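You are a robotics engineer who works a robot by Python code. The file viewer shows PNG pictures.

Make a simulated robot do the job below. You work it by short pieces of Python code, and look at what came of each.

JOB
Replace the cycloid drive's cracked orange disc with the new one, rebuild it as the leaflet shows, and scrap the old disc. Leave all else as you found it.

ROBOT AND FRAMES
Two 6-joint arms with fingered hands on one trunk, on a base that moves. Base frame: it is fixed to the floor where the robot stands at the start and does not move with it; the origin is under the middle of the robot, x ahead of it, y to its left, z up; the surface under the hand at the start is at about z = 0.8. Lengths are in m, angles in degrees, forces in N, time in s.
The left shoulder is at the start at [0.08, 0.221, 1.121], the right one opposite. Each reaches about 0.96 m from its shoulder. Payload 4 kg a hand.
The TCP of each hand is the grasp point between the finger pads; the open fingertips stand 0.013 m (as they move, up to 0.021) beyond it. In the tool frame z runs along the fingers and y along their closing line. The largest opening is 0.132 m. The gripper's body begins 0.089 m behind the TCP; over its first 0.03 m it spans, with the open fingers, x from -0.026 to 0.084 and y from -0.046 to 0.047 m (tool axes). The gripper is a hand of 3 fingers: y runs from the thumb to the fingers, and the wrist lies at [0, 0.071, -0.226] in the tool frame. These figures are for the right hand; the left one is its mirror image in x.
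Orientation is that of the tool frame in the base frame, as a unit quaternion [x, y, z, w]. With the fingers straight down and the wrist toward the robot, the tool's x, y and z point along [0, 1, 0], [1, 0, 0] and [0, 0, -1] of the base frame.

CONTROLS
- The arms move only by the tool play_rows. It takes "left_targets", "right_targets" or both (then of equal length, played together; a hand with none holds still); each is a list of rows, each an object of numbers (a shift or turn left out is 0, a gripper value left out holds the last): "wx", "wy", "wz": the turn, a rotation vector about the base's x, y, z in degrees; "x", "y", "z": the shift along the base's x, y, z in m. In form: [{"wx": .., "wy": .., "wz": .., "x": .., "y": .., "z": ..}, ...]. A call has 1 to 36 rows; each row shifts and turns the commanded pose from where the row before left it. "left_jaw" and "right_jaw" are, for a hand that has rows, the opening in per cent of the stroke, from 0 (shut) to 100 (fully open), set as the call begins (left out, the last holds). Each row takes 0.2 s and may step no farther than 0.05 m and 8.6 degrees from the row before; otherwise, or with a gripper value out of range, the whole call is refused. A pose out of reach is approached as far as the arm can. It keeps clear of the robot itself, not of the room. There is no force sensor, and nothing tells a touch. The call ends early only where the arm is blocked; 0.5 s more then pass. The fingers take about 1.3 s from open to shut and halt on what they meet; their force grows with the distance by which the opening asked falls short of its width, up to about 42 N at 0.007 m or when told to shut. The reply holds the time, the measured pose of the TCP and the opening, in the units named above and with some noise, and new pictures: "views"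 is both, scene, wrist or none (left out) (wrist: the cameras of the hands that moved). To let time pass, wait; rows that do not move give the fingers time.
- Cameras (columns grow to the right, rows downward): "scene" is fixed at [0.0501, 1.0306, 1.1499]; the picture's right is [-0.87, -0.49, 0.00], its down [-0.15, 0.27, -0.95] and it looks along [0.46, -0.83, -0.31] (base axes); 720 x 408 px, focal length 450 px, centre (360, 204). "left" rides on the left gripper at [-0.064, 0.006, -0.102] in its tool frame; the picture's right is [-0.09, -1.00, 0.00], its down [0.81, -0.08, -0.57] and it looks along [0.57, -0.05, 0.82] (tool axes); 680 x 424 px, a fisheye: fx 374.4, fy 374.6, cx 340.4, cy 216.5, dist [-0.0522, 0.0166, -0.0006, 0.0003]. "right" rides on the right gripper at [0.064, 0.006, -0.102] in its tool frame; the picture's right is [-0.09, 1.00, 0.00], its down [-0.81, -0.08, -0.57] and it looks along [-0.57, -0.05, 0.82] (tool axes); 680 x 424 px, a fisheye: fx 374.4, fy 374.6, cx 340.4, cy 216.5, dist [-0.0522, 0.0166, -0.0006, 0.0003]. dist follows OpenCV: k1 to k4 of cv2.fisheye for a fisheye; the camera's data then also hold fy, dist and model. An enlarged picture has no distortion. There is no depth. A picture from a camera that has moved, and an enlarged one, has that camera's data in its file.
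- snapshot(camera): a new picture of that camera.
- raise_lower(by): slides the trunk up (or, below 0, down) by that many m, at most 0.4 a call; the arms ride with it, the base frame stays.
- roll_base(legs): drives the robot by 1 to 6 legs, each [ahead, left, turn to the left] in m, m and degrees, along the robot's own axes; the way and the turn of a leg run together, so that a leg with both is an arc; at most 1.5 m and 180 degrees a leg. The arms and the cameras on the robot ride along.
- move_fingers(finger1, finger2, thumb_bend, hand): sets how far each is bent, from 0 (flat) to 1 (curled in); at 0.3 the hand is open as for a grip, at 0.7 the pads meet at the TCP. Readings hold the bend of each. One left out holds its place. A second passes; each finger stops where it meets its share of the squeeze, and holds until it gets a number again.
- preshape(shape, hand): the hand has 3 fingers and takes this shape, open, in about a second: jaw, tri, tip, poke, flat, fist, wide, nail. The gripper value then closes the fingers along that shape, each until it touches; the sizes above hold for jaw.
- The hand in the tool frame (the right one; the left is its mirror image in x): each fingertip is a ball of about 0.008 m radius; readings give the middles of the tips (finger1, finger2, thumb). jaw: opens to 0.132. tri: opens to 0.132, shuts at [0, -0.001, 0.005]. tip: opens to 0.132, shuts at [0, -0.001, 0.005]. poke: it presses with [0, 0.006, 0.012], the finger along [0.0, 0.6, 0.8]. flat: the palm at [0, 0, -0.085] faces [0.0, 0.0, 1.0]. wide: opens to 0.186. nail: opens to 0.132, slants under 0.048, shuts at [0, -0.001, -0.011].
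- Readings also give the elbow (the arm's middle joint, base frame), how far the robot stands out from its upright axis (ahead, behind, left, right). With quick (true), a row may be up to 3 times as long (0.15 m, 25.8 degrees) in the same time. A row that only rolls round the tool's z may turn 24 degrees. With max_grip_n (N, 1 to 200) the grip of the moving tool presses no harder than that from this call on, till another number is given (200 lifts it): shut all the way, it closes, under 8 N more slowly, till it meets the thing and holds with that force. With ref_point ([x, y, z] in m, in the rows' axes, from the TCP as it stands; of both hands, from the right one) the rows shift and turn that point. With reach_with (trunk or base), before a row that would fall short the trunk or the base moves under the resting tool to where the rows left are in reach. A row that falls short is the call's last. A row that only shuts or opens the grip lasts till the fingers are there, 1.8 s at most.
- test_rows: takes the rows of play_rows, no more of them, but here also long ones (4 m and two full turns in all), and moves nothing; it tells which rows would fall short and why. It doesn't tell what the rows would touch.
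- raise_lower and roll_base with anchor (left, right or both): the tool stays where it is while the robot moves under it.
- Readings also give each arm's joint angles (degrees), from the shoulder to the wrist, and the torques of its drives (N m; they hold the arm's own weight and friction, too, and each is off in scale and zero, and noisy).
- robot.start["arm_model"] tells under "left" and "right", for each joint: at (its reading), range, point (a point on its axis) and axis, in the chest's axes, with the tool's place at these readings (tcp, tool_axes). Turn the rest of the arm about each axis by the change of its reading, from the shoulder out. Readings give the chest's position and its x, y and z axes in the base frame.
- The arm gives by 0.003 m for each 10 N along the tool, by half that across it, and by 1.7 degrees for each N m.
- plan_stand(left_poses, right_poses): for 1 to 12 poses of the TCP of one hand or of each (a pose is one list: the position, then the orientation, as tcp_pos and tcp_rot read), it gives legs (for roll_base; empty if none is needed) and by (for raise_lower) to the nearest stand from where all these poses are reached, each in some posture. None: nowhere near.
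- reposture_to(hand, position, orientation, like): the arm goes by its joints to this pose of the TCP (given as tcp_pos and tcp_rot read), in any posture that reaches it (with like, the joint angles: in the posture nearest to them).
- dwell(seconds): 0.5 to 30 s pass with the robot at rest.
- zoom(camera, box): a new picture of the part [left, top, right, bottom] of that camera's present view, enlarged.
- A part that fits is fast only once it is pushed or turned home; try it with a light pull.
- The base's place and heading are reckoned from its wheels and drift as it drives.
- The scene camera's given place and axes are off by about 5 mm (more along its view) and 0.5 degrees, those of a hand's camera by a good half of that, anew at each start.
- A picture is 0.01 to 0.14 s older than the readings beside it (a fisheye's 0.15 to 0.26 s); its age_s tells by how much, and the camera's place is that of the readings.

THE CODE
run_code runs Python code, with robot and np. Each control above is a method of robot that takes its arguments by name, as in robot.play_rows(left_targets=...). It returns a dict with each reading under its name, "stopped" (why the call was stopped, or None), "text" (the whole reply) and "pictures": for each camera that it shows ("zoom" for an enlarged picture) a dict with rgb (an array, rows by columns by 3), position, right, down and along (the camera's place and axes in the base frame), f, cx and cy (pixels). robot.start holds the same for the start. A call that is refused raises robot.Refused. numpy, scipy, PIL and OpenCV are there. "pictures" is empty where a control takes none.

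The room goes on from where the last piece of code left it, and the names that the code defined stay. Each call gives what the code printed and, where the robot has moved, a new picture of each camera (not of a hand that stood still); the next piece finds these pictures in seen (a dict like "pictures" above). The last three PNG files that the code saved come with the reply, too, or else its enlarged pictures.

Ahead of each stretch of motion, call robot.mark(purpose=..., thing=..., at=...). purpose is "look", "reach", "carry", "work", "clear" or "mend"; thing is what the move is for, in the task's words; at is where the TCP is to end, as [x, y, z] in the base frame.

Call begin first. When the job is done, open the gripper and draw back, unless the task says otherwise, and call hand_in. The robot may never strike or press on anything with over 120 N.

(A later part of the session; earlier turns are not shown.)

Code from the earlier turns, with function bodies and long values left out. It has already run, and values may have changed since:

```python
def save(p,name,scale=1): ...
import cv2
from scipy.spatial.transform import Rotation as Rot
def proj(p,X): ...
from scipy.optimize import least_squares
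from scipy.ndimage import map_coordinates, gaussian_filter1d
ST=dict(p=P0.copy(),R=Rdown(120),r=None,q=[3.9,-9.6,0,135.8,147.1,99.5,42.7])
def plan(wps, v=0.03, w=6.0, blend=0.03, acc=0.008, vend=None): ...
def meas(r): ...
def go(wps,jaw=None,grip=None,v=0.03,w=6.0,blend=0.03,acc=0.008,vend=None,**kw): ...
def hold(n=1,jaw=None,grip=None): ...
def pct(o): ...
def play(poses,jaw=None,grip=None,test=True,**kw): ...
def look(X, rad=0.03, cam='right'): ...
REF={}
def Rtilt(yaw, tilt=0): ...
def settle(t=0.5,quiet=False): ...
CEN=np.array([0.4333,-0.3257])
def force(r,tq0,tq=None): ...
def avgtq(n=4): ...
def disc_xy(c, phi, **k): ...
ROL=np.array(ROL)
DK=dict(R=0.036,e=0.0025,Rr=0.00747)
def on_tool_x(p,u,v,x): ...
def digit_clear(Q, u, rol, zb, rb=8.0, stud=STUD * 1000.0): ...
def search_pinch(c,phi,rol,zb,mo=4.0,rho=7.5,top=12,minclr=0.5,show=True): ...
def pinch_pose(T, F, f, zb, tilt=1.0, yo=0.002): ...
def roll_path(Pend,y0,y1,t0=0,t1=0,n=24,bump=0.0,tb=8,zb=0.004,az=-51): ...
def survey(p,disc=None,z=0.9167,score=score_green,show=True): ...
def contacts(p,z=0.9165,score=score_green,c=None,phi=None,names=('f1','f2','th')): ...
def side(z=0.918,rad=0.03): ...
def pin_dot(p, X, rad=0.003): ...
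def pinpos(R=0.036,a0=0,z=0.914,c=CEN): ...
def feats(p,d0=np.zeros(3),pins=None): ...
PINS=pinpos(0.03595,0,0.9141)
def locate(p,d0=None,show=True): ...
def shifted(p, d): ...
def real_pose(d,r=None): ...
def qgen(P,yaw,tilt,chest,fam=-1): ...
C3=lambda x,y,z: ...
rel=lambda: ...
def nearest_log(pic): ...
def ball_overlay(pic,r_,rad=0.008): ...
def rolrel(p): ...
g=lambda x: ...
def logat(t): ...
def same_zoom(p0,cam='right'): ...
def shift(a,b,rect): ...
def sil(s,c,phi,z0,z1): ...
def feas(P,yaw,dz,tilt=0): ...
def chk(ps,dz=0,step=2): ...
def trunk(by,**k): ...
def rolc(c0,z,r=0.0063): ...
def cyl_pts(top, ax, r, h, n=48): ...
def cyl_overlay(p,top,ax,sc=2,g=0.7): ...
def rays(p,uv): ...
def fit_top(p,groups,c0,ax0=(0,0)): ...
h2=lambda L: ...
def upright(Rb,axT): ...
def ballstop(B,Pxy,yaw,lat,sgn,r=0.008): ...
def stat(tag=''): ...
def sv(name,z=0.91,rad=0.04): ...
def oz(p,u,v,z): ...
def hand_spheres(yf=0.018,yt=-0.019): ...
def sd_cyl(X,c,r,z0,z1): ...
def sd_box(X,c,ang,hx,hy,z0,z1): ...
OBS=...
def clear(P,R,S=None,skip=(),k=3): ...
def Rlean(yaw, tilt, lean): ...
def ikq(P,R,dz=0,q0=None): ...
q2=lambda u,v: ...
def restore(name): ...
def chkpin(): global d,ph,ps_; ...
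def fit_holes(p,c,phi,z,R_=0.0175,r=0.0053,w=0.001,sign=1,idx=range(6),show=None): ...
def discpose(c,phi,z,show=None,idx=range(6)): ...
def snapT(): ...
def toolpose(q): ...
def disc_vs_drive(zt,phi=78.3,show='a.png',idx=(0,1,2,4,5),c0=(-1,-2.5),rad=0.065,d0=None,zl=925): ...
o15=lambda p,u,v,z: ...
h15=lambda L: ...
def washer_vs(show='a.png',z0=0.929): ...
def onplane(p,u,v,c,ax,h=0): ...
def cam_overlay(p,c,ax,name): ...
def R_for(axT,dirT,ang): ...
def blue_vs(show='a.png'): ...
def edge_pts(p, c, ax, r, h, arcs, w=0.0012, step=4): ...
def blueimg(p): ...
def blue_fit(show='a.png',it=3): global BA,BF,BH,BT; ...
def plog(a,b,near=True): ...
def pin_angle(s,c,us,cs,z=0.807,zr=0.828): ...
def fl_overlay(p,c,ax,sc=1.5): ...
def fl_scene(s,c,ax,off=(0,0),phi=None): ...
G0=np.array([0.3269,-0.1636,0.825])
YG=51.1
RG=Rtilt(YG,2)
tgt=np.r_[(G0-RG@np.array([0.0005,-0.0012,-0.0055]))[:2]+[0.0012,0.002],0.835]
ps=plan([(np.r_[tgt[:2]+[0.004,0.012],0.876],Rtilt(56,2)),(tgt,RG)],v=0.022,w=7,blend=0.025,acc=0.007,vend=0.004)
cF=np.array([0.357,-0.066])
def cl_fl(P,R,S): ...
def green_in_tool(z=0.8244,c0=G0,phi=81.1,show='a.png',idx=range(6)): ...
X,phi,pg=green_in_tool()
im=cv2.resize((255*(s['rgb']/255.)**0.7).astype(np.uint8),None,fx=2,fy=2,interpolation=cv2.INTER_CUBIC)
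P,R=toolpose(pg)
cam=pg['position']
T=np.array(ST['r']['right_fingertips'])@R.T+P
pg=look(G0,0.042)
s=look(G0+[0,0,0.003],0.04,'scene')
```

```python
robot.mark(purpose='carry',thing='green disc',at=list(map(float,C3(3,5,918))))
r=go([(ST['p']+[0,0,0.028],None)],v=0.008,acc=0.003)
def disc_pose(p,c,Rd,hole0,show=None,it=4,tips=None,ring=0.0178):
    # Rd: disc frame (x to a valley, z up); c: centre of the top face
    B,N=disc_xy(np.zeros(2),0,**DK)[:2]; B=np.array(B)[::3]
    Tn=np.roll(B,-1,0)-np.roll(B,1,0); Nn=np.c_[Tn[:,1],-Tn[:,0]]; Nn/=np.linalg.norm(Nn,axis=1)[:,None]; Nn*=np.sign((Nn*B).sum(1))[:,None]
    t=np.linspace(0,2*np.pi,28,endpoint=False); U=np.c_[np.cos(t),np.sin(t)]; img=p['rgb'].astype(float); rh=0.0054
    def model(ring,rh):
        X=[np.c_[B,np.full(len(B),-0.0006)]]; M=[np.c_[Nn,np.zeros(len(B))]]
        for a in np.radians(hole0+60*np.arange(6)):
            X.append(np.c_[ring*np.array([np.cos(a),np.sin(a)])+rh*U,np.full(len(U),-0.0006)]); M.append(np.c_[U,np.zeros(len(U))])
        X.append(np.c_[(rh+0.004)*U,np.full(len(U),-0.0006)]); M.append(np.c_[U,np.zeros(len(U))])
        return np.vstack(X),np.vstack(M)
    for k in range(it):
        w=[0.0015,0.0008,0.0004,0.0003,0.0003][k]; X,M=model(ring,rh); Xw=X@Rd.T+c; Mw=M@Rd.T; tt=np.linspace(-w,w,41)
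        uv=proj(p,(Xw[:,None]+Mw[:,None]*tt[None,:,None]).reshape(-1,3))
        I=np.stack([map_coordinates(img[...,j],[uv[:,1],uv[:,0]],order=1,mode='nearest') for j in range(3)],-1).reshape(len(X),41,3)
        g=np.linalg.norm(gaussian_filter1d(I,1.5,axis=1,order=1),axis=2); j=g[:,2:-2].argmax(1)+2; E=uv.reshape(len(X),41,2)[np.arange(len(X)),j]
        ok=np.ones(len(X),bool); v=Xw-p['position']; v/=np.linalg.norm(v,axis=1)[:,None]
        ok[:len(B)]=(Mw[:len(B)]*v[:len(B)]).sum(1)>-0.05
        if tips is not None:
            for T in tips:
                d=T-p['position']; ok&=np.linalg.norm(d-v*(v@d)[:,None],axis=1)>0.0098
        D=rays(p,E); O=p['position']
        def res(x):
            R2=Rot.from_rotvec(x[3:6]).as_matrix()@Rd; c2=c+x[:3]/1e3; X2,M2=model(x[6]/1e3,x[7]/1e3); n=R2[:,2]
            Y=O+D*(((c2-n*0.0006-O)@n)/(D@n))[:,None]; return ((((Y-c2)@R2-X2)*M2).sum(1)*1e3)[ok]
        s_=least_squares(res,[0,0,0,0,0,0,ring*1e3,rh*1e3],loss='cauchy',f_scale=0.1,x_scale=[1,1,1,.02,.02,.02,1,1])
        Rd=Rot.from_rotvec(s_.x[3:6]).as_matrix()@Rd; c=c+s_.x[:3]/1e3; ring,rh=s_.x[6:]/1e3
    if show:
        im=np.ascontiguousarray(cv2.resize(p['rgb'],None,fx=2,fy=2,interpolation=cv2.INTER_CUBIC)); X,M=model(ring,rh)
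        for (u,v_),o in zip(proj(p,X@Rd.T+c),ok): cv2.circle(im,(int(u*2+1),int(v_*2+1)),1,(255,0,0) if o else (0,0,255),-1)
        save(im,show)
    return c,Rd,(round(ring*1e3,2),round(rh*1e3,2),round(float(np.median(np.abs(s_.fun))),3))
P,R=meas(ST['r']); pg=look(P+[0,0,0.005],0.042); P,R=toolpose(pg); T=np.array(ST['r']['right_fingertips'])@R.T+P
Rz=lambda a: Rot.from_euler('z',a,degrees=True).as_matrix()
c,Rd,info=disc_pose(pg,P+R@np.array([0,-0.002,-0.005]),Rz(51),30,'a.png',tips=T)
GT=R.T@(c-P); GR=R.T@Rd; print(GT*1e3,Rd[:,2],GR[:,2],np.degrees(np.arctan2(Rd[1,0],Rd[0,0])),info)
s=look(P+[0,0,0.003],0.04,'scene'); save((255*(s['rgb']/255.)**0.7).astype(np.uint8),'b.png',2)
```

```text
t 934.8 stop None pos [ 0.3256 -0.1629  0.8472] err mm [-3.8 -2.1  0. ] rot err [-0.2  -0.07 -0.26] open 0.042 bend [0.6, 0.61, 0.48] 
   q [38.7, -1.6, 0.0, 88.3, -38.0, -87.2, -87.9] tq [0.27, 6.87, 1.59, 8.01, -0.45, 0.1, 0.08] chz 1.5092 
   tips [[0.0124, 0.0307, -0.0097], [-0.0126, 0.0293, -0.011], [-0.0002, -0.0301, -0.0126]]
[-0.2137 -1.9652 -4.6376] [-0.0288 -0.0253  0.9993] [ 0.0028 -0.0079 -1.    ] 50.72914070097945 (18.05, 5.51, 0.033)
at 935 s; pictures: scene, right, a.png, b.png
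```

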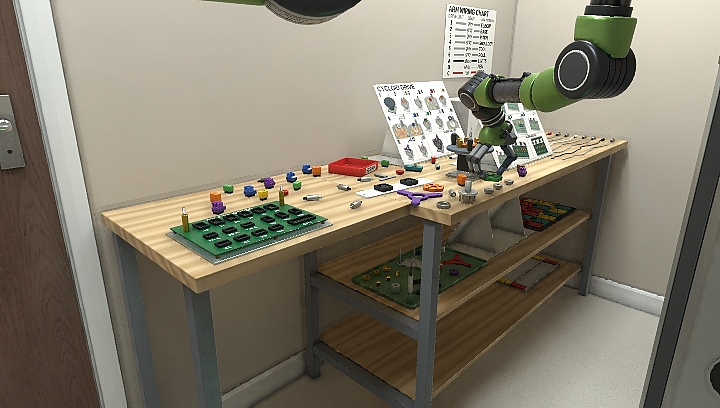

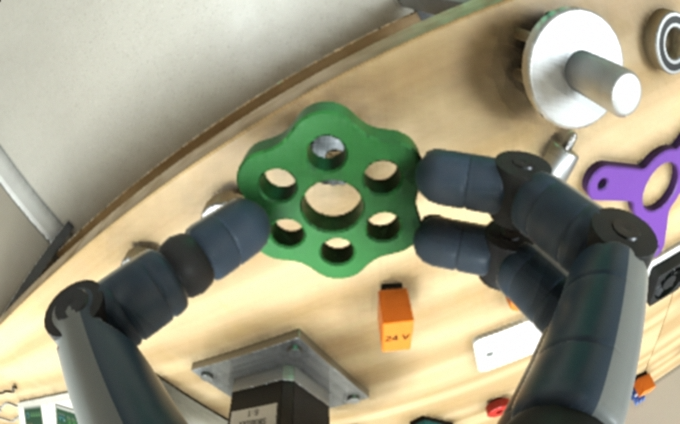

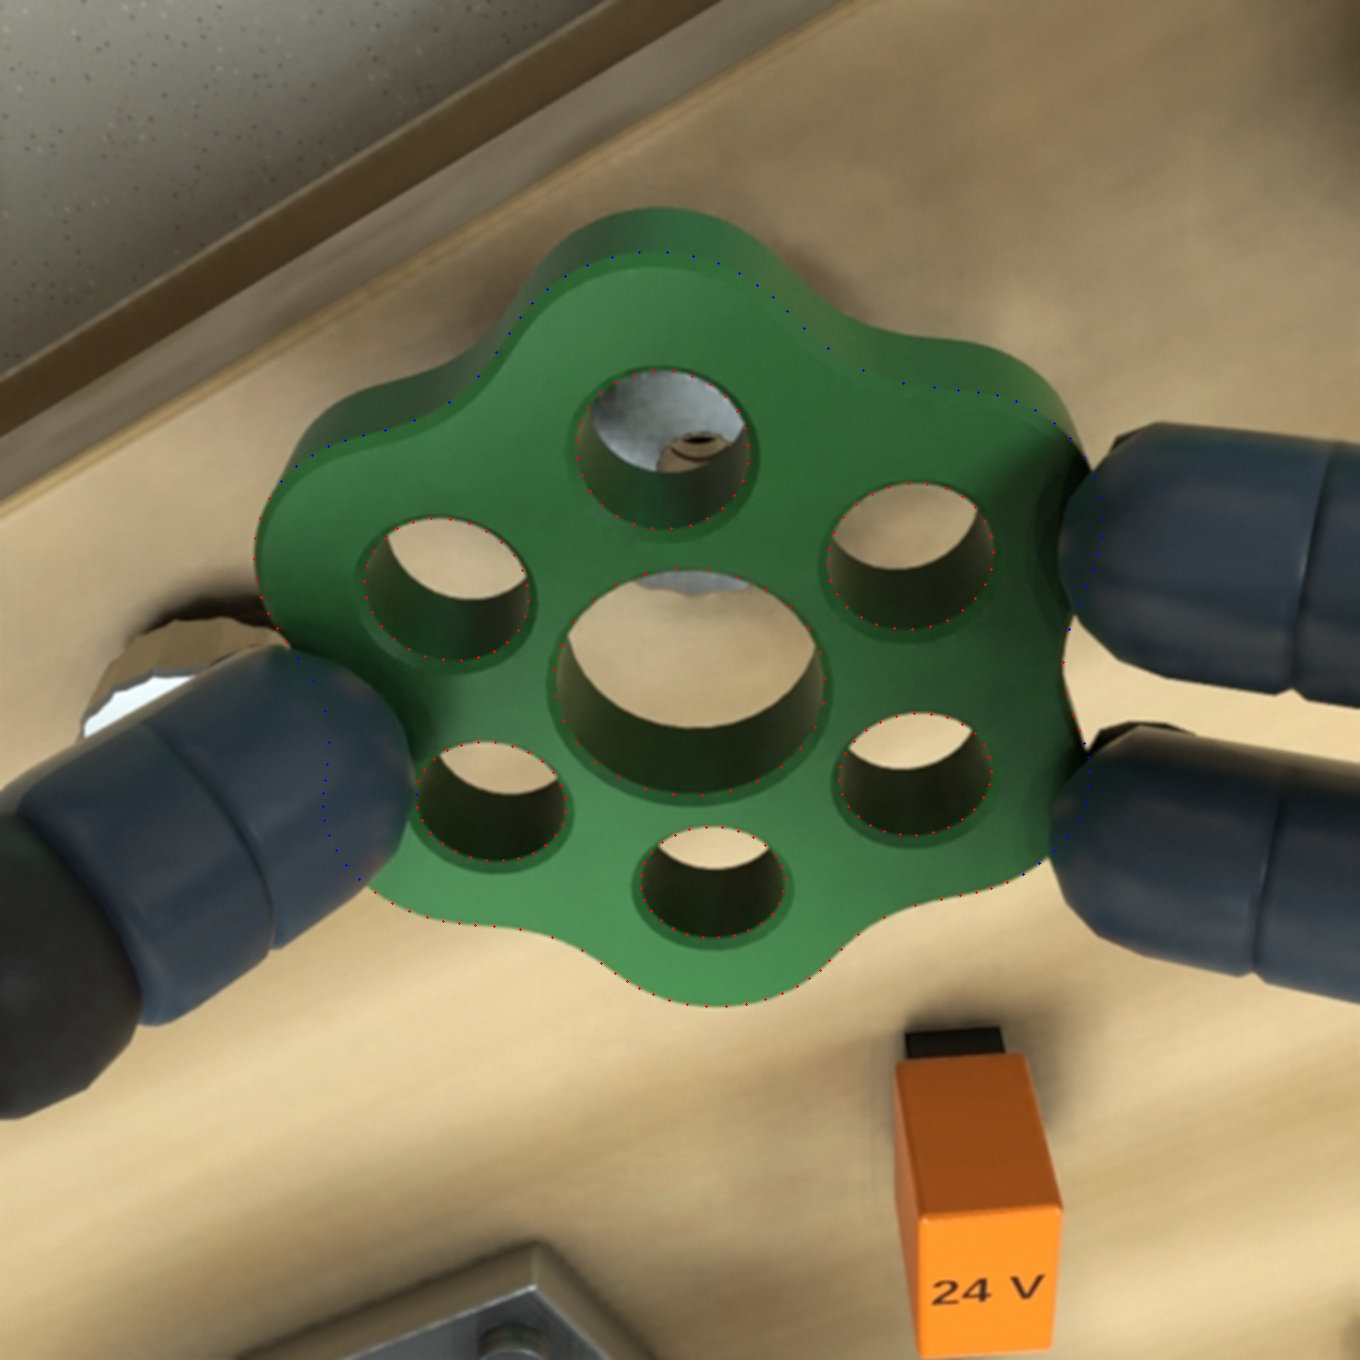

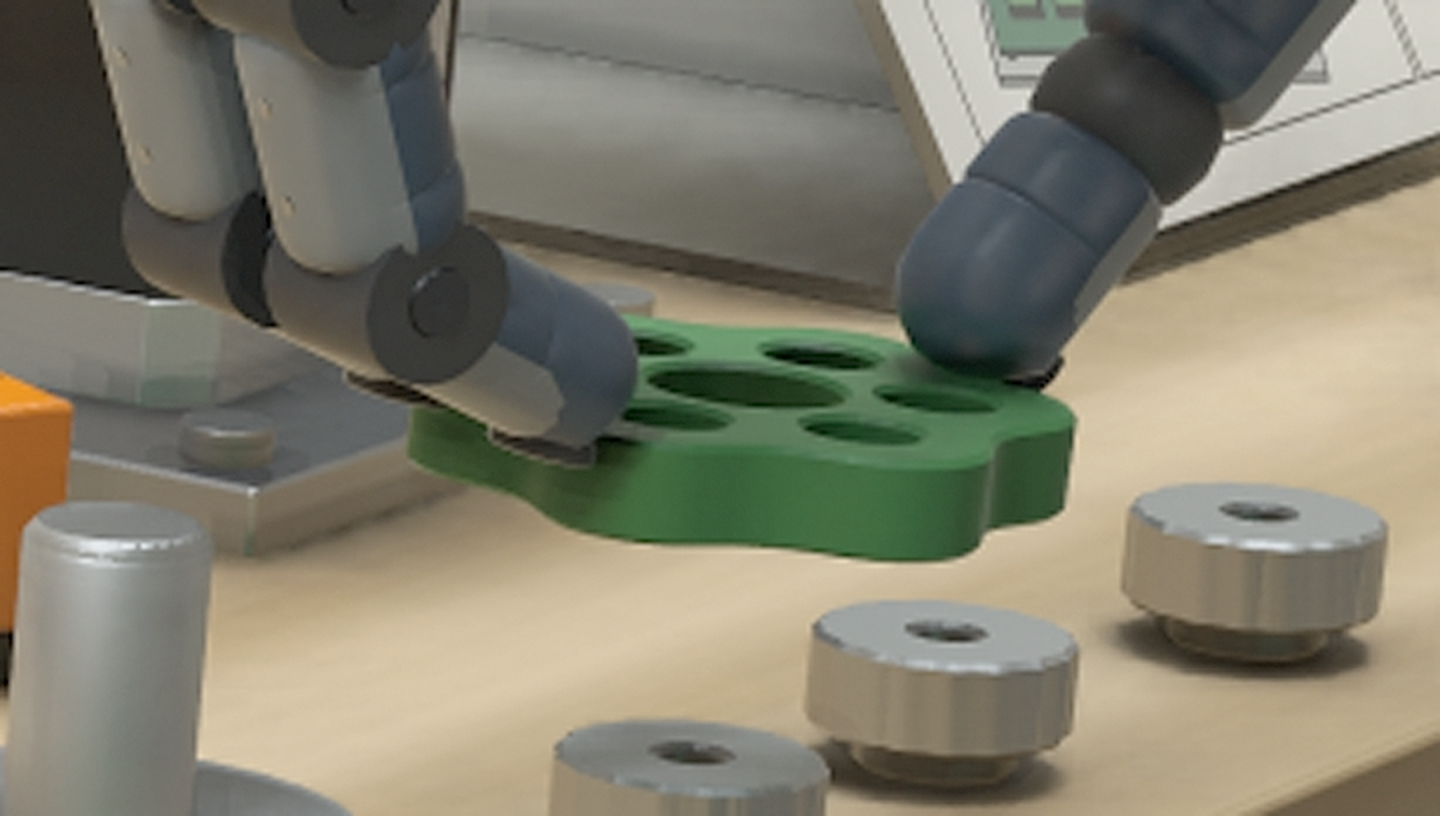

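```python
print(((ROL[:,:2]-CEN)*1e3).round(1).tolist()); PA=np.array([PINS[i] for i in range(7)]); print(np.degrees(np.arctan2(PA[:,1]-CEN[1],PA[:,0]-CEN[0])).round(1),np.hypot(PA[:,1]-CEN[1],PA[:,0]-CEN[0]))
def gap(c,phi):
    B=disc_xy(CEN+np.array(c)/1e3,phi,**DK)[0]; return np.array([np.hypot(*(B-r[:2]).T).min() for r in PA])*1e3-7
for phi in np.arange(71,81,1.5): print('orange',phi,gap((-0.5,-2.5),phi).round(2))
for phi in np.arange(41,52,1.5): print('green',phi,gap((0.65,2.41),phi).round(2))
def thumb_real(yt):
    S=[]
    for a,b,r0,r1 in [((0,yt,-12.3),(0,yt-18.1,-28.4),8,8.8),((0,yt-18.1,-28.4),(0,yt-42,-46.5),9,10)]:
        for t in np.linspace(0,1,10): S.append(np.r_[np.array(a)*(1-t)+np.array(b)*t,r0*(1-t)+r1*t])
    return np.array(S)/1e3
for tilt in (-0.5,-2,-3.5):
    Rr=Rtilt(47,tilt)
    for zb in (916,914,912.5):
        Pp=C3(0.65,2.41,zb+10)-Rr@GT
        print(tilt,zb,clear(Pp,Rr,thumb_real(-30.3),k=1),clear(Pp,Rr,thumb_real(-33),k=1),clear(Pp,Rr,hand_spheres(0.0297,-0.0303),skip=('shaft',),k=3))
```

```text
[[-33.6, -14.6], [-32.4, 16.7], [-6.9, 35.7], [23.9, 27.5], [35.9, -1.7], [21.6, -29.6], [-9.4, -35.4]]
[-156.5  152.1  100.6   49.2   -2.2  -53.6 -105.1] [0.036  0.036  0.036  0.036  0.036  0.0359 0.0359]
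orange 71.0 [-0.44 -0.16  0.32  0.84  1.23  1.13 -0.11]
orange 72.5 [-0.05  0.1   0.37  0.65  0.86  0.85  0.19]
orange 74.0 [0.34 0.39 0.46 0.5  0.52 0.49 0.36]
orange 75.5 [0.73 0.71 0.56 0.37 0.2  0.11 0.35]
orange 77.0 [ 1.09  1.05  0.7   0.27 -0.1  -0.28  0.15]
orange 78.5 [ 1.39  1.4   0.87  0.21 -0.38 -0.68 -0.16]
orange 80.0 [ 1.53  1.77  1.06  0.17 -0.63 -1.05 -0.52]
green 41.0 [ 1.11  1.44  0.58 -0.5  -0.51 -0.08  0.52]
green 42.5 [ 0.82  1.06  0.69 -0.12 -0.17  0.09  0.46]
green 44.0 [0.57 0.66 0.58 0.24 0.19 0.28 0.43]
green 45.5 [0.34 0.28 0.31 0.53 0.57 0.51 0.42]
green 47.0 [ 0.13 -0.08 -0.03  0.68  0.96  0.76  0.45]
green 48.5 [-0.04 -0.43 -0.41  0.63  1.35  1.03  0.51]
green 50.0 [-0.19 -0.76 -0.8   0.4   1.74  1.33  0.59]
green 51.5 [-0.3  -1.06 -1.19  0.07  2.1   1.65  0.7 ]
-0.5 916 [(2.3, 'studC')] [(0.8, 'studC')] [(3.9, 'studC'), (6.3, 'rol3'), (9.0, 'rol0')]
-0.5 914 [(0.7, 'studC')] [(-0.8, 'studC')] [(2.5, 'studC'), (4.6, 'rol3'), (7.4, 'rol0')]
-0.5 912.5 [(-0.4, 'studC')] [(-2.1, 'studC')] [(1.6, 'studC'), (3.5, 'rol3'), (6.2, 'rol0')]
-2 916 [(3.8, 'studC')] [(2.2, 'studC')] [(5.3, 'studC'), (5.6, 'rol3'), (9.7, 'rol0')]
-2 914 [(2.2, 'studC')] [(0.8, 'studC')] [(3.9, 'studC'), (4.0, 'rol3'), (8.0, 'rol0')]
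-2 912.5 [(1.1, 'studC')] [(-0.5, 'studC')] [(2.9, 'rol3'), (2.9, 'studC'), (6.8, 'rol0')]
-3.5 916 [(5.4, 'studC')] [(3.7, 'studC')] [(5.0, 'rol3'), (6.7, 'studC'), (9.9, 'rol4')]
-3.5 914 [(3.7, 'studC')] [(2.2, 'studC')] [(3.4, 'rol3'), (5.3, 'studC'), (8.7, 'rol0')]
-3.5 912.5 [(2.6, 'studC')] [(1.1, 'studC')] [(2.4, 'rol3'), (4.3, 'studC'), (7.4, 'rol0')]
at 935 s; pictures: none, as the robot has not moved
```

```python
RG2=Rtilt(47.1,-2.5); GC=C3(0.65,2.41,0)
tgt=np.r_[GC[:2],0.933]-RG2@GT+np.array([0.0012,0.002,0.0])
ps=plan([(np.array([0.335,-0.178,0.965]),Rtilt(49,0)),(np.r_[tgt[:2],0.976],RG2),(tgt,RG2)],v=0.026,w=5,blend=0.035,acc=0.005,vend=0.0035)
SG=np.vstack([hand_spheres(0.0297,-0.0303),thumb_real(-30.3),[np.r_[GT+[0.025*np.cos(a),0.025*np.sin(a),0.005],0.007] for a in np.radians(np.arange(0,360,20))]])
OBS.pop('stack',None)
print(len(ps),chk(ps),[clear(P,R,SG,skip=('shaft',),k=1)[0] for P,R in ps])
r=play(ps); r=settle()
def green_vs(show='a.png'):
    global GT,GR
    p=look(C3(0,0,925),0.06); d=locate(p); P,R=toolpose(p); T=np.array(ST['r']['right_fingertips'])@R.T+P
    c,Rd,info=disc_pose(p,P+R@GT,R@GR,30,show,tips=T,ring=0.018); GT=R.T@(c-P); GR=R.T@Rd
    b=c-Rd[:,2]*0.01-d
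    print('green bottom rel',((b-np.r_[CEN,0])*1e3).round(2),'normal',Rd[:,2].round(3),'valley',np.degrees(np.arctan2(Rd[1,0],Rd[0,0])).round(2),info,'GT',(GT*1e3).round(2)); return b,Rd
b,Rd=green_vs(); im=sv('b.png',0.925,0.04)
```

```text
20 [(88, -87, 0.0), (91, -90, 0.0), (97, -95, 0.0), (101, -101, 0.0), (97, -101, 0.0), (87, -99, 0.0), (76, -97, 0.0), (66, -93, 0.0), (61, -90, 0.0), (58, -88, 0.0), (57, -88, 0.0)] [(40.4, 'bench'), (48.3, 'bench'), (59.7, 'relay'), (69.2, 'relay'), (84.3, 'plate'), (88.1, 'plate'), (84.0, 'studA'), (71.7, 'studA'), (52.1, 'studA'), (32.5, 'studA'), (19.9, 'studA'), (19.8, 'studA'), (20.9, 'studA'), (24.3, 'studA'), (25.6, 'studA'), (23.0, 'studA'), (19.4, 'rol3'), (10.6, 'rol3'), (5.1, 'rol3'), (2.8, 'rol3')]
t 939.8 stop None pos [ 0.4345 -0.3223  0.928 ] err mm [-1.7 -2.4 -0.3] rot err [-0.16 -0.18 -0.17] open 0.0422 bend [0.61, 0.61, 0.48] 
   q [42.6, 29.1, 0.0, 59.1, -42.4, -88.5, -88.4] tq [-0.13, 15.24, 1.65, 8.18, -0.6, 0.12, 0.13] chz 1.5091 
   tips [[0.0124, 0.0307, -0.0097], [-0.0126, 0.0293, -0.011], [-0.0002, -0.0301, -0.0126]]
t 940.3 stop None pos [ 0.4346 -0.3222  0.928 ] err mm [-1.6 -2.3 -0.3] rot err [-0.16 -0.18 -0.17] open 0.0422 bend [0.61, 0.61, 0.48] 
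   q [42.6, 29.1, 0.0, 59.1, -42.4, -88.5, -88.4] tq [0.23, 16.06, 1.2, 7.78, -0.54, 0.15, 0.03] chz 1.5091 
   tips [[0.0124, 0.0307, -0.0097], [-0.0126, 0.0293, -0.011], [-0.0002, -0.0301, -0.0126]]
locate [-0.57 -0.36 -0.38] ['p0', 'p1', 'p2', 's0', 's1', 's2'] rms 0.05
green bottom rel [  1.14   2.88 921.9 ] normal [0.018 0.032 0.999] valley 46.65 (18.09, 5.47, 0.054) GT [-0.36 -2.04 -4.35]
at 940 s; pictures: scene, right, a.png, b.png
```

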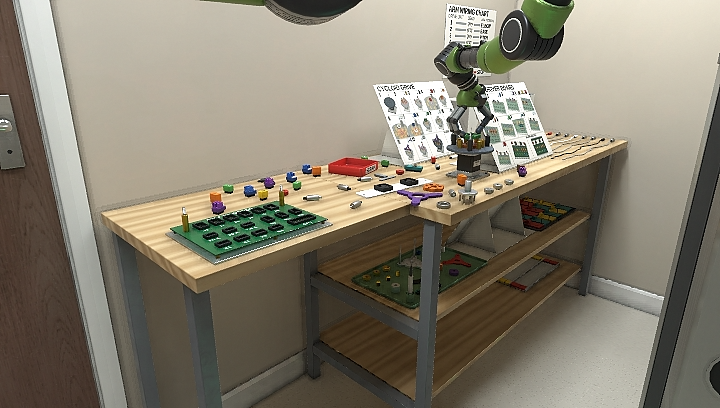

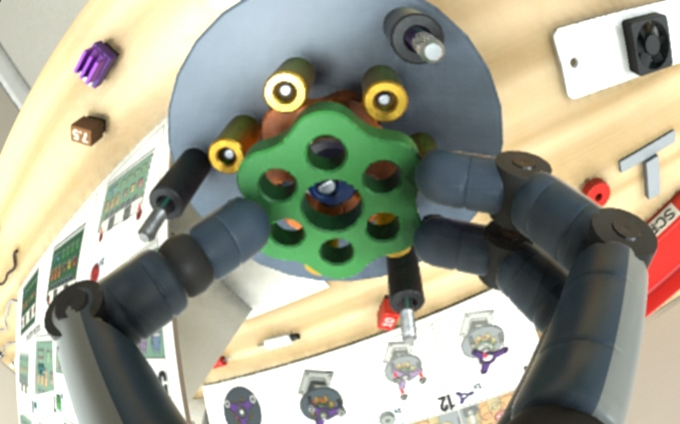

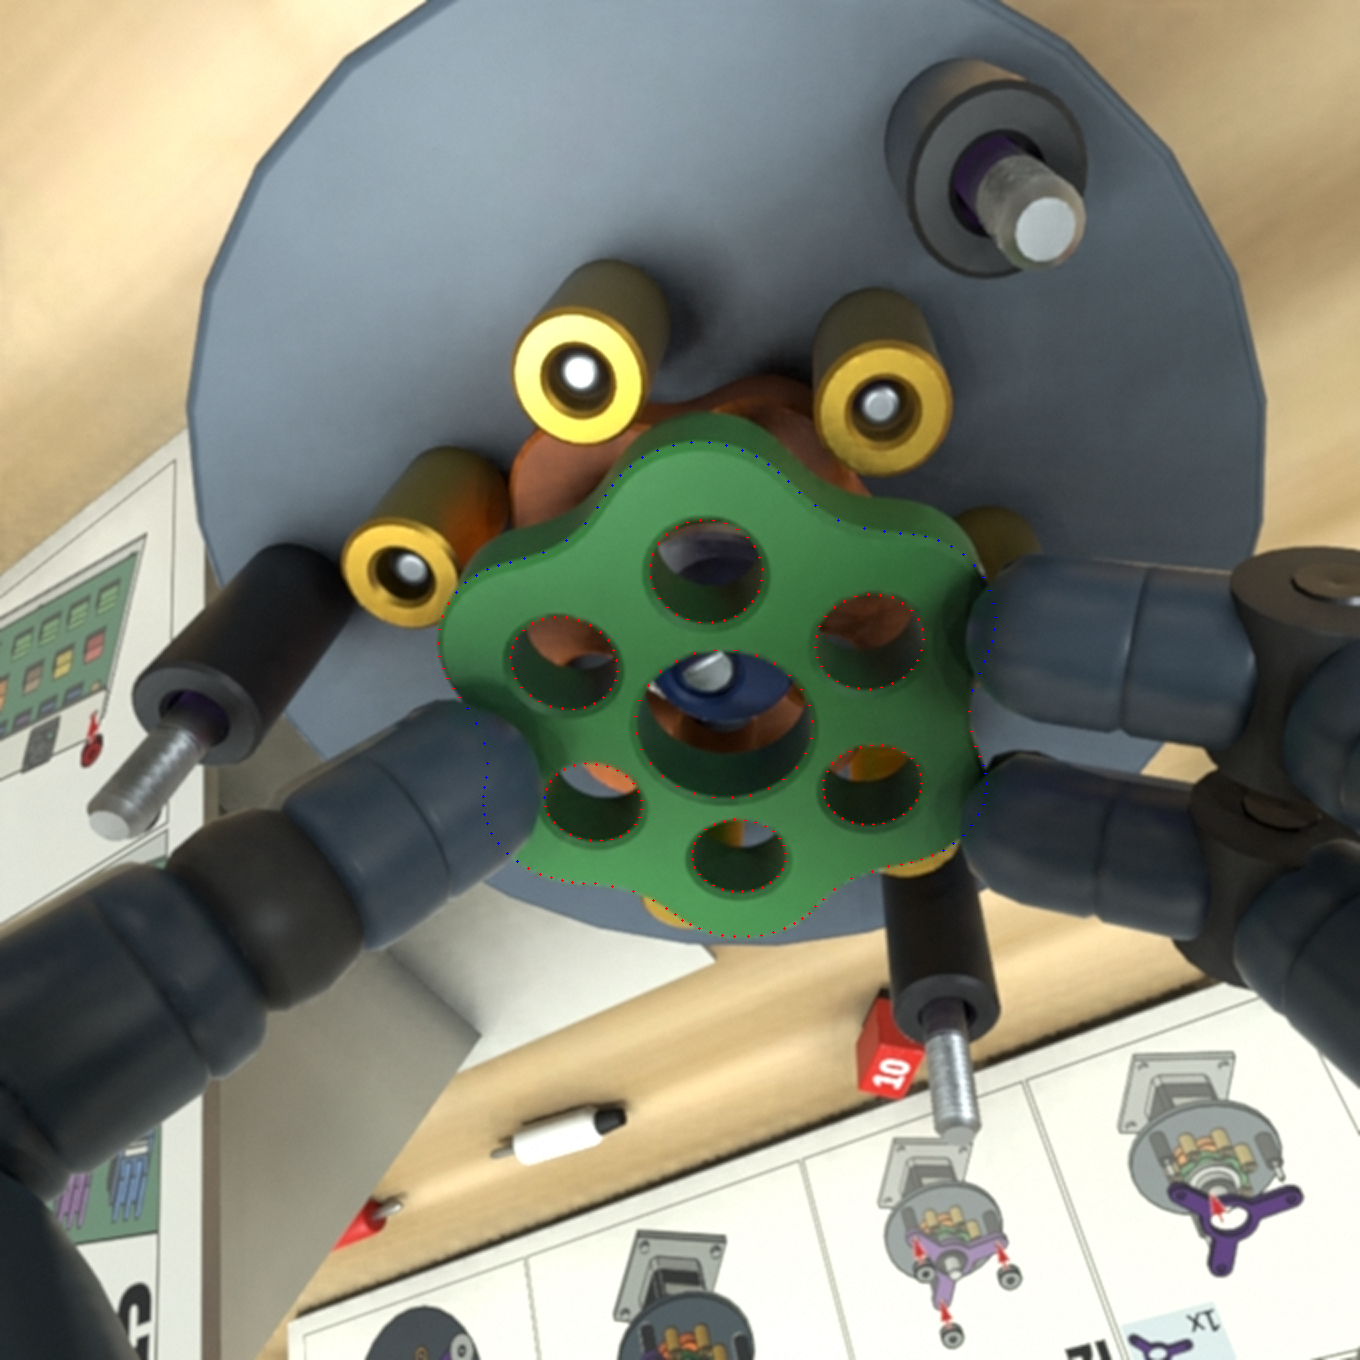

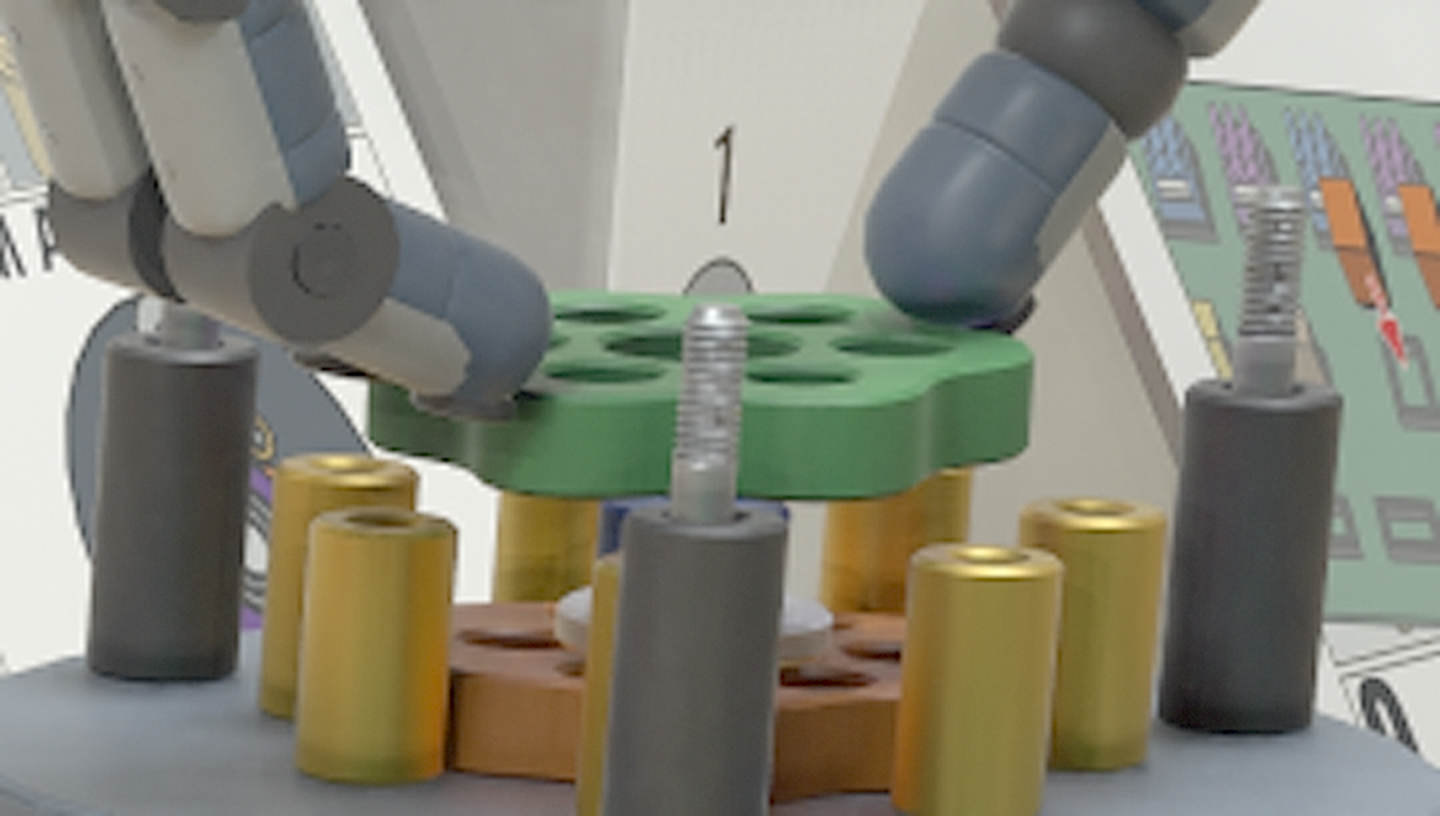

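```python
freeD=avgtq(1)
r=trunk(-0.008); print(force(r,freeD)[0])
b,Rd=green_vs(); im=sv('b.png',0.925,0.04)
```

```text
t 941.6 stop None pos [ 0.4345 -0.3225  0.92  ] err mm [-1.7 -2.6 -0.3] rot err [-0.16 -0.18 -0.17] open 0.0422 bend [0.61, 0.61, 0.48] 
   q [42.6, 29.2, 0.0, 59.0, -42.4, -88.4, -88.4] tq [0.11, 16.13, 1.43, 7.6, -0.57, 0.26, 0.09] chz 1.502 
   tips [[0.0118, 0.03, -0.0113], [-0.0126, 0.0293, -0.011], [-0.0002, -0.0301, -0.0126]]
[-0.2  0.7  0.4]
locate [-0.51  0.    1.16] ['p0', 'p1', 'p2', 'p4', 's0', 's1', 's2'] rms 0.06
green bottom rel [  1.11   2.57 914.13] normal [0.02  0.024 1.   ] valley 46.68 (18.06, 5.44, 0.061) GT [-0.26 -2.15 -4.52]
at 942 s; pictures: scene, right, left, a.png, b.png
```

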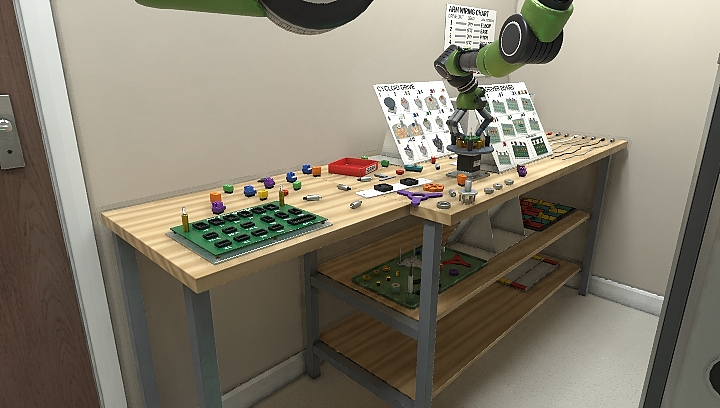

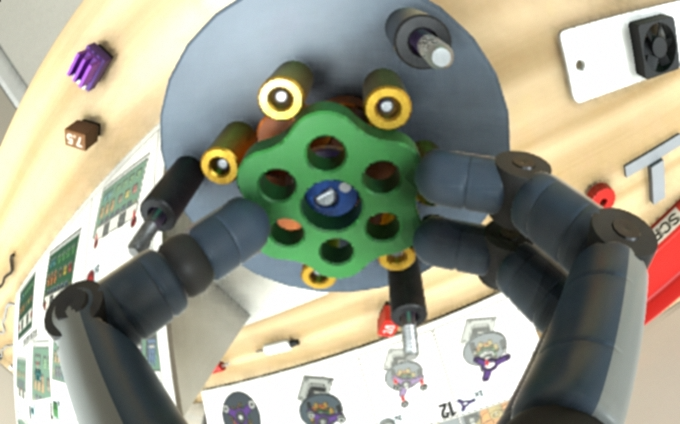

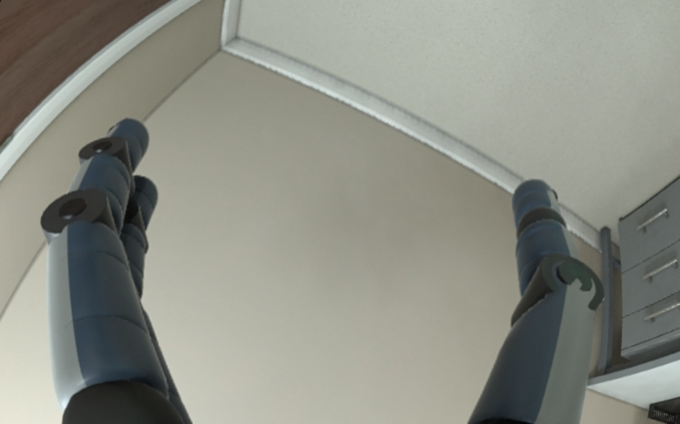

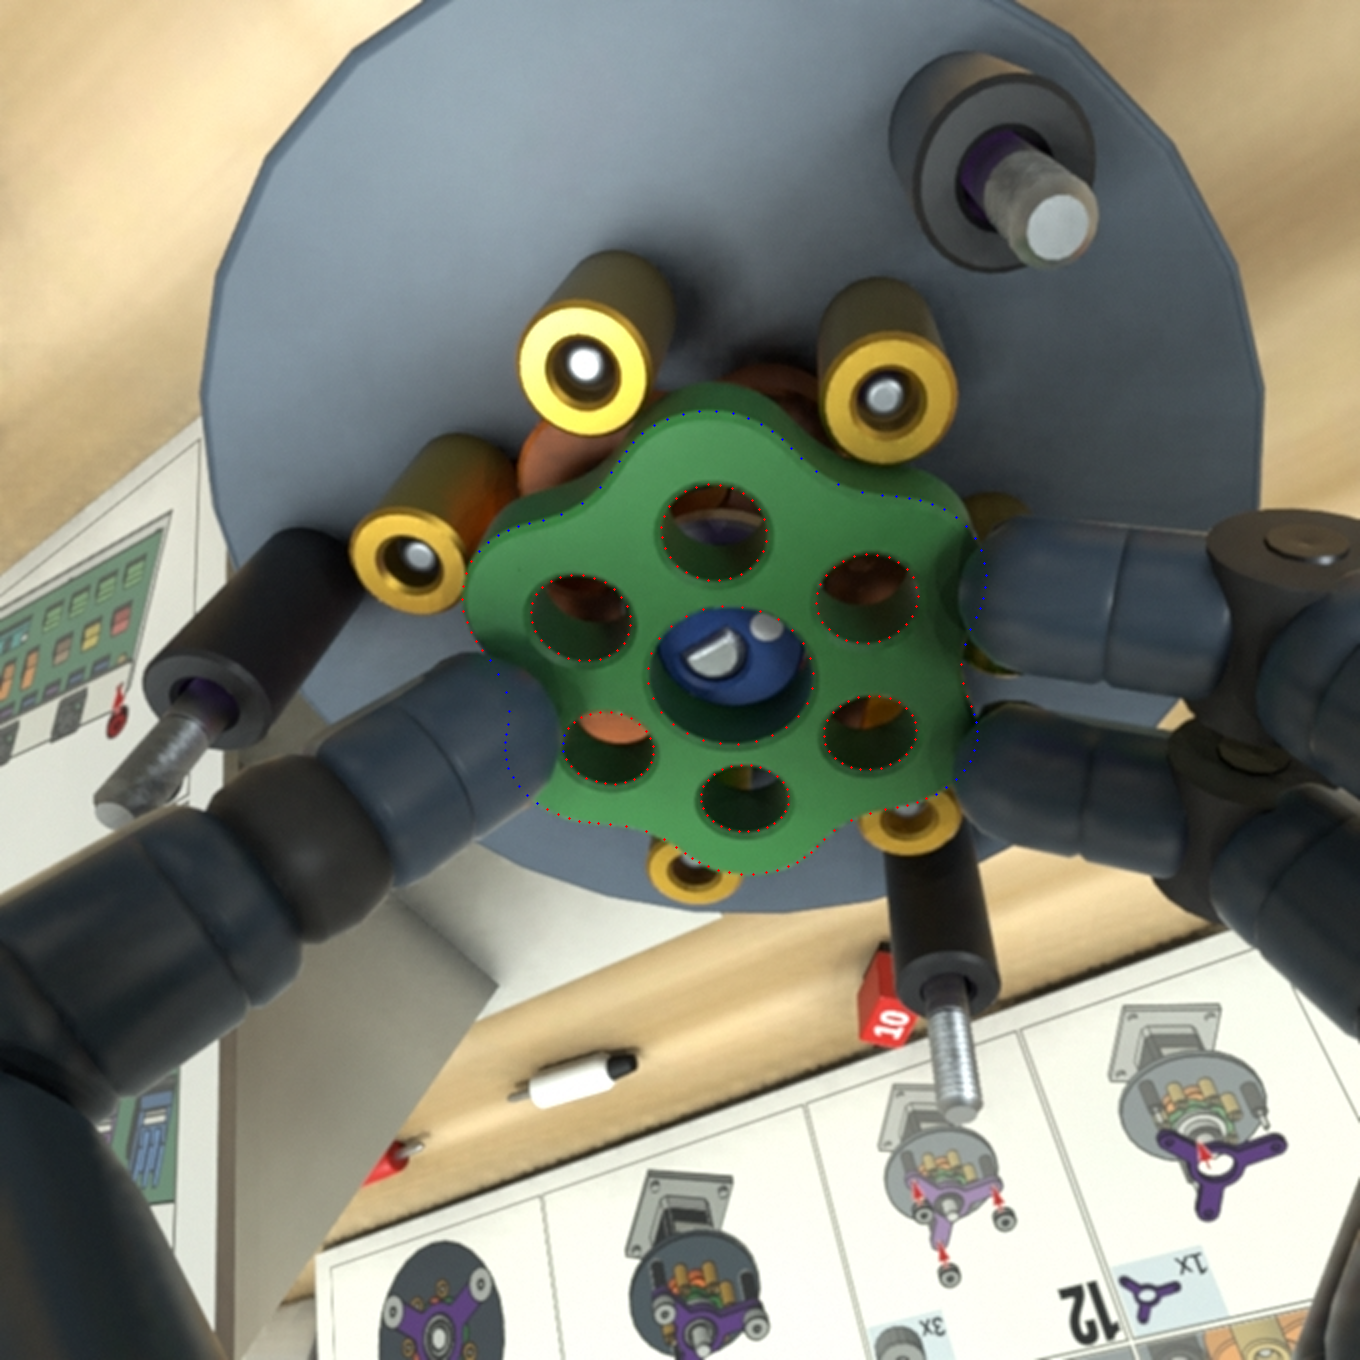

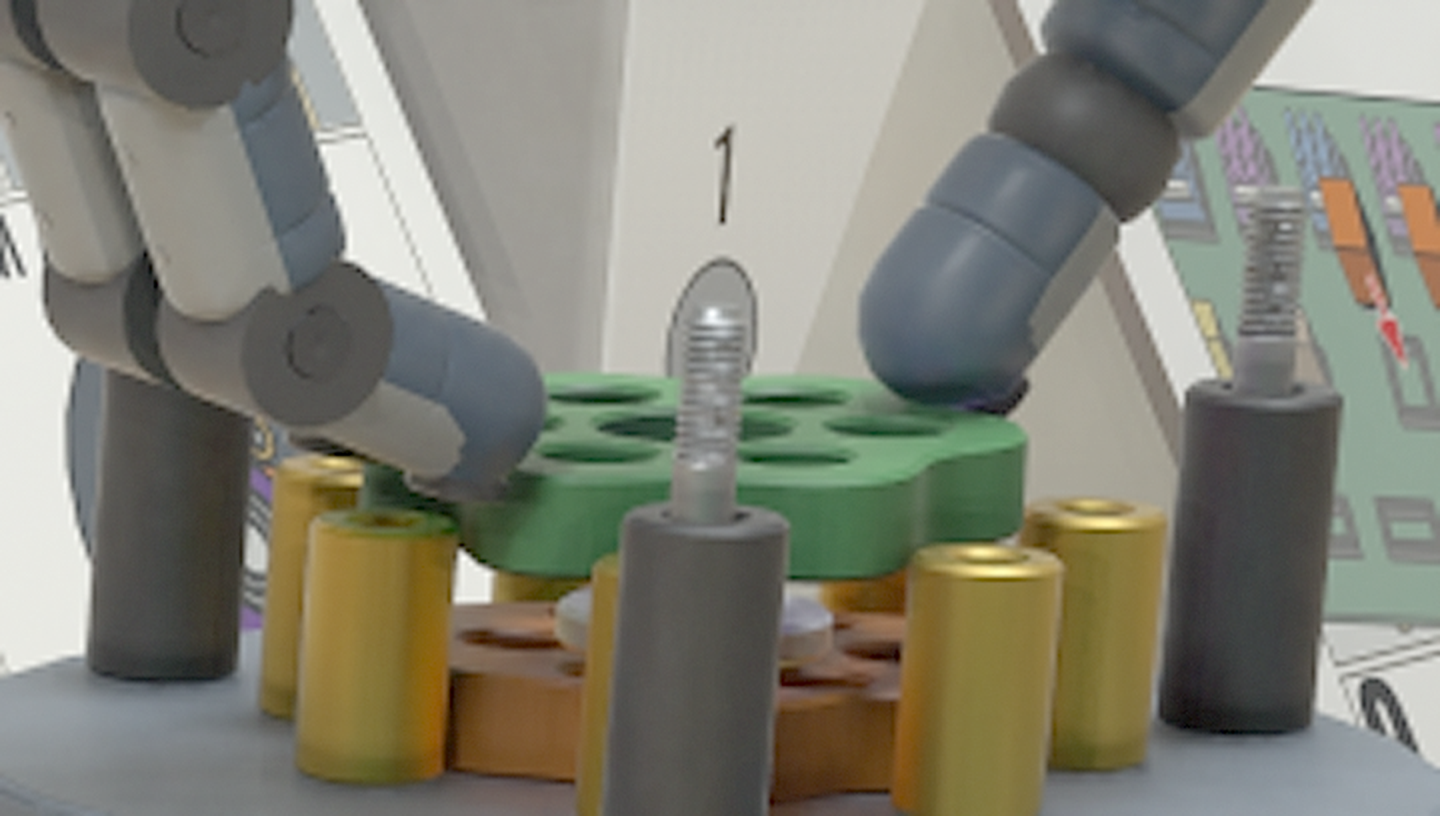

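```python
r=trunk(-0.002)
robot.mark(purpose='clear',thing='green disc',at=list(map(float,C3(1,3,960))))
r=hold(2,jaw=pct(0.0475))
r=settle()
p=look(C3(0,0,915),0.06); d=locate(p); q=shifted(p,d); P,R=toolpose(p); T=np.array(ST['r']['right_fingertips'])@R.T+P-d
c,Rd,info=disc_pose(q,C3(0.8,2.5,916.5),Rz(46.7),30,'a.png',tips=T,ring=0.018)
print(((c-np.r_[CEN,0])*1e3).round(2),Rd[:,2].round(3),np.degrees(np.arctan2(Rd[1,0],Rd[0,0])).round(2),info); im=sv('b.png',0.915,0.04)
```

```text
t 942.3 stop None pos [ 0.4347 -0.321   0.9184] err mm [-1.5 -1.1  0.1] rot err [-0.16 -0.18 -0.17] open 0.0422 bend [0.61, 0.61, 0.48] 
   q [42.6, 29.1, 0.0, 58.7, -42.4, -88.2, -88.2] tq [0.36, 16.19, 1.57, 7.43, -0.58, 0.16, 0.04] chz 1.502 
   tips [[0.0118, 0.03, -0.0113], [-0.0126, 0.0293, -0.011], [-0.0002, -0.0301, -0.0126]]
t 943.2 stop None pos [ 0.4345 -0.3209  0.9184] err mm [-1.7 -1.   0.1] rot err [-0.16 -0.18 -0.17] open 0.0473 bend [0.59, 0.59, 0.48] 
   q [42.6, 29.1, 0.0, 58.8, -42.4, -88.2, -88.2] tq [-0.07, 15.79, 1.34, 7.46, -0.56, 0.22, 0.07] chz 1.502 
   tips [[0.0124, 0.0319, -0.0114], [-0.0108, 0.0315, -0.0115], [0.0005, -0.0322, -0.0123]]
t 943.7 stop None pos [ 0.4345 -0.3209  0.9184] err mm [-1.7 -1.   0.1] rot err [-0.16 -0.18 -0.17] open 0.0474 bend [0.59, 0.59, 0.48] 
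   q [42.6, 29.1, 0.0, 58.8, -42.4, -88.2, -88.2] tq [0.01, 15.91, 1.55, 7.77, -0.55, 0.17, 0.09] chz 1.502 
   tips [[0.0124, 0.0319, -0.0114], [-0.0108, 0.0315, -0.0115], [0.0005, -0.0322, -0.0123]]
locate [ 0.55  0.94 -1.41] ['p0', 'p1', 'p2', 'p4', 'p5', 'p6', 's0', 's1'] rms 0.10
[  0.5    2.71 916.66] [-0.     0.005  1.   ] 46.04 (18.0, 5.42, 0.055)
at 944 s; pictures: scene, right, a.png, b.png
```

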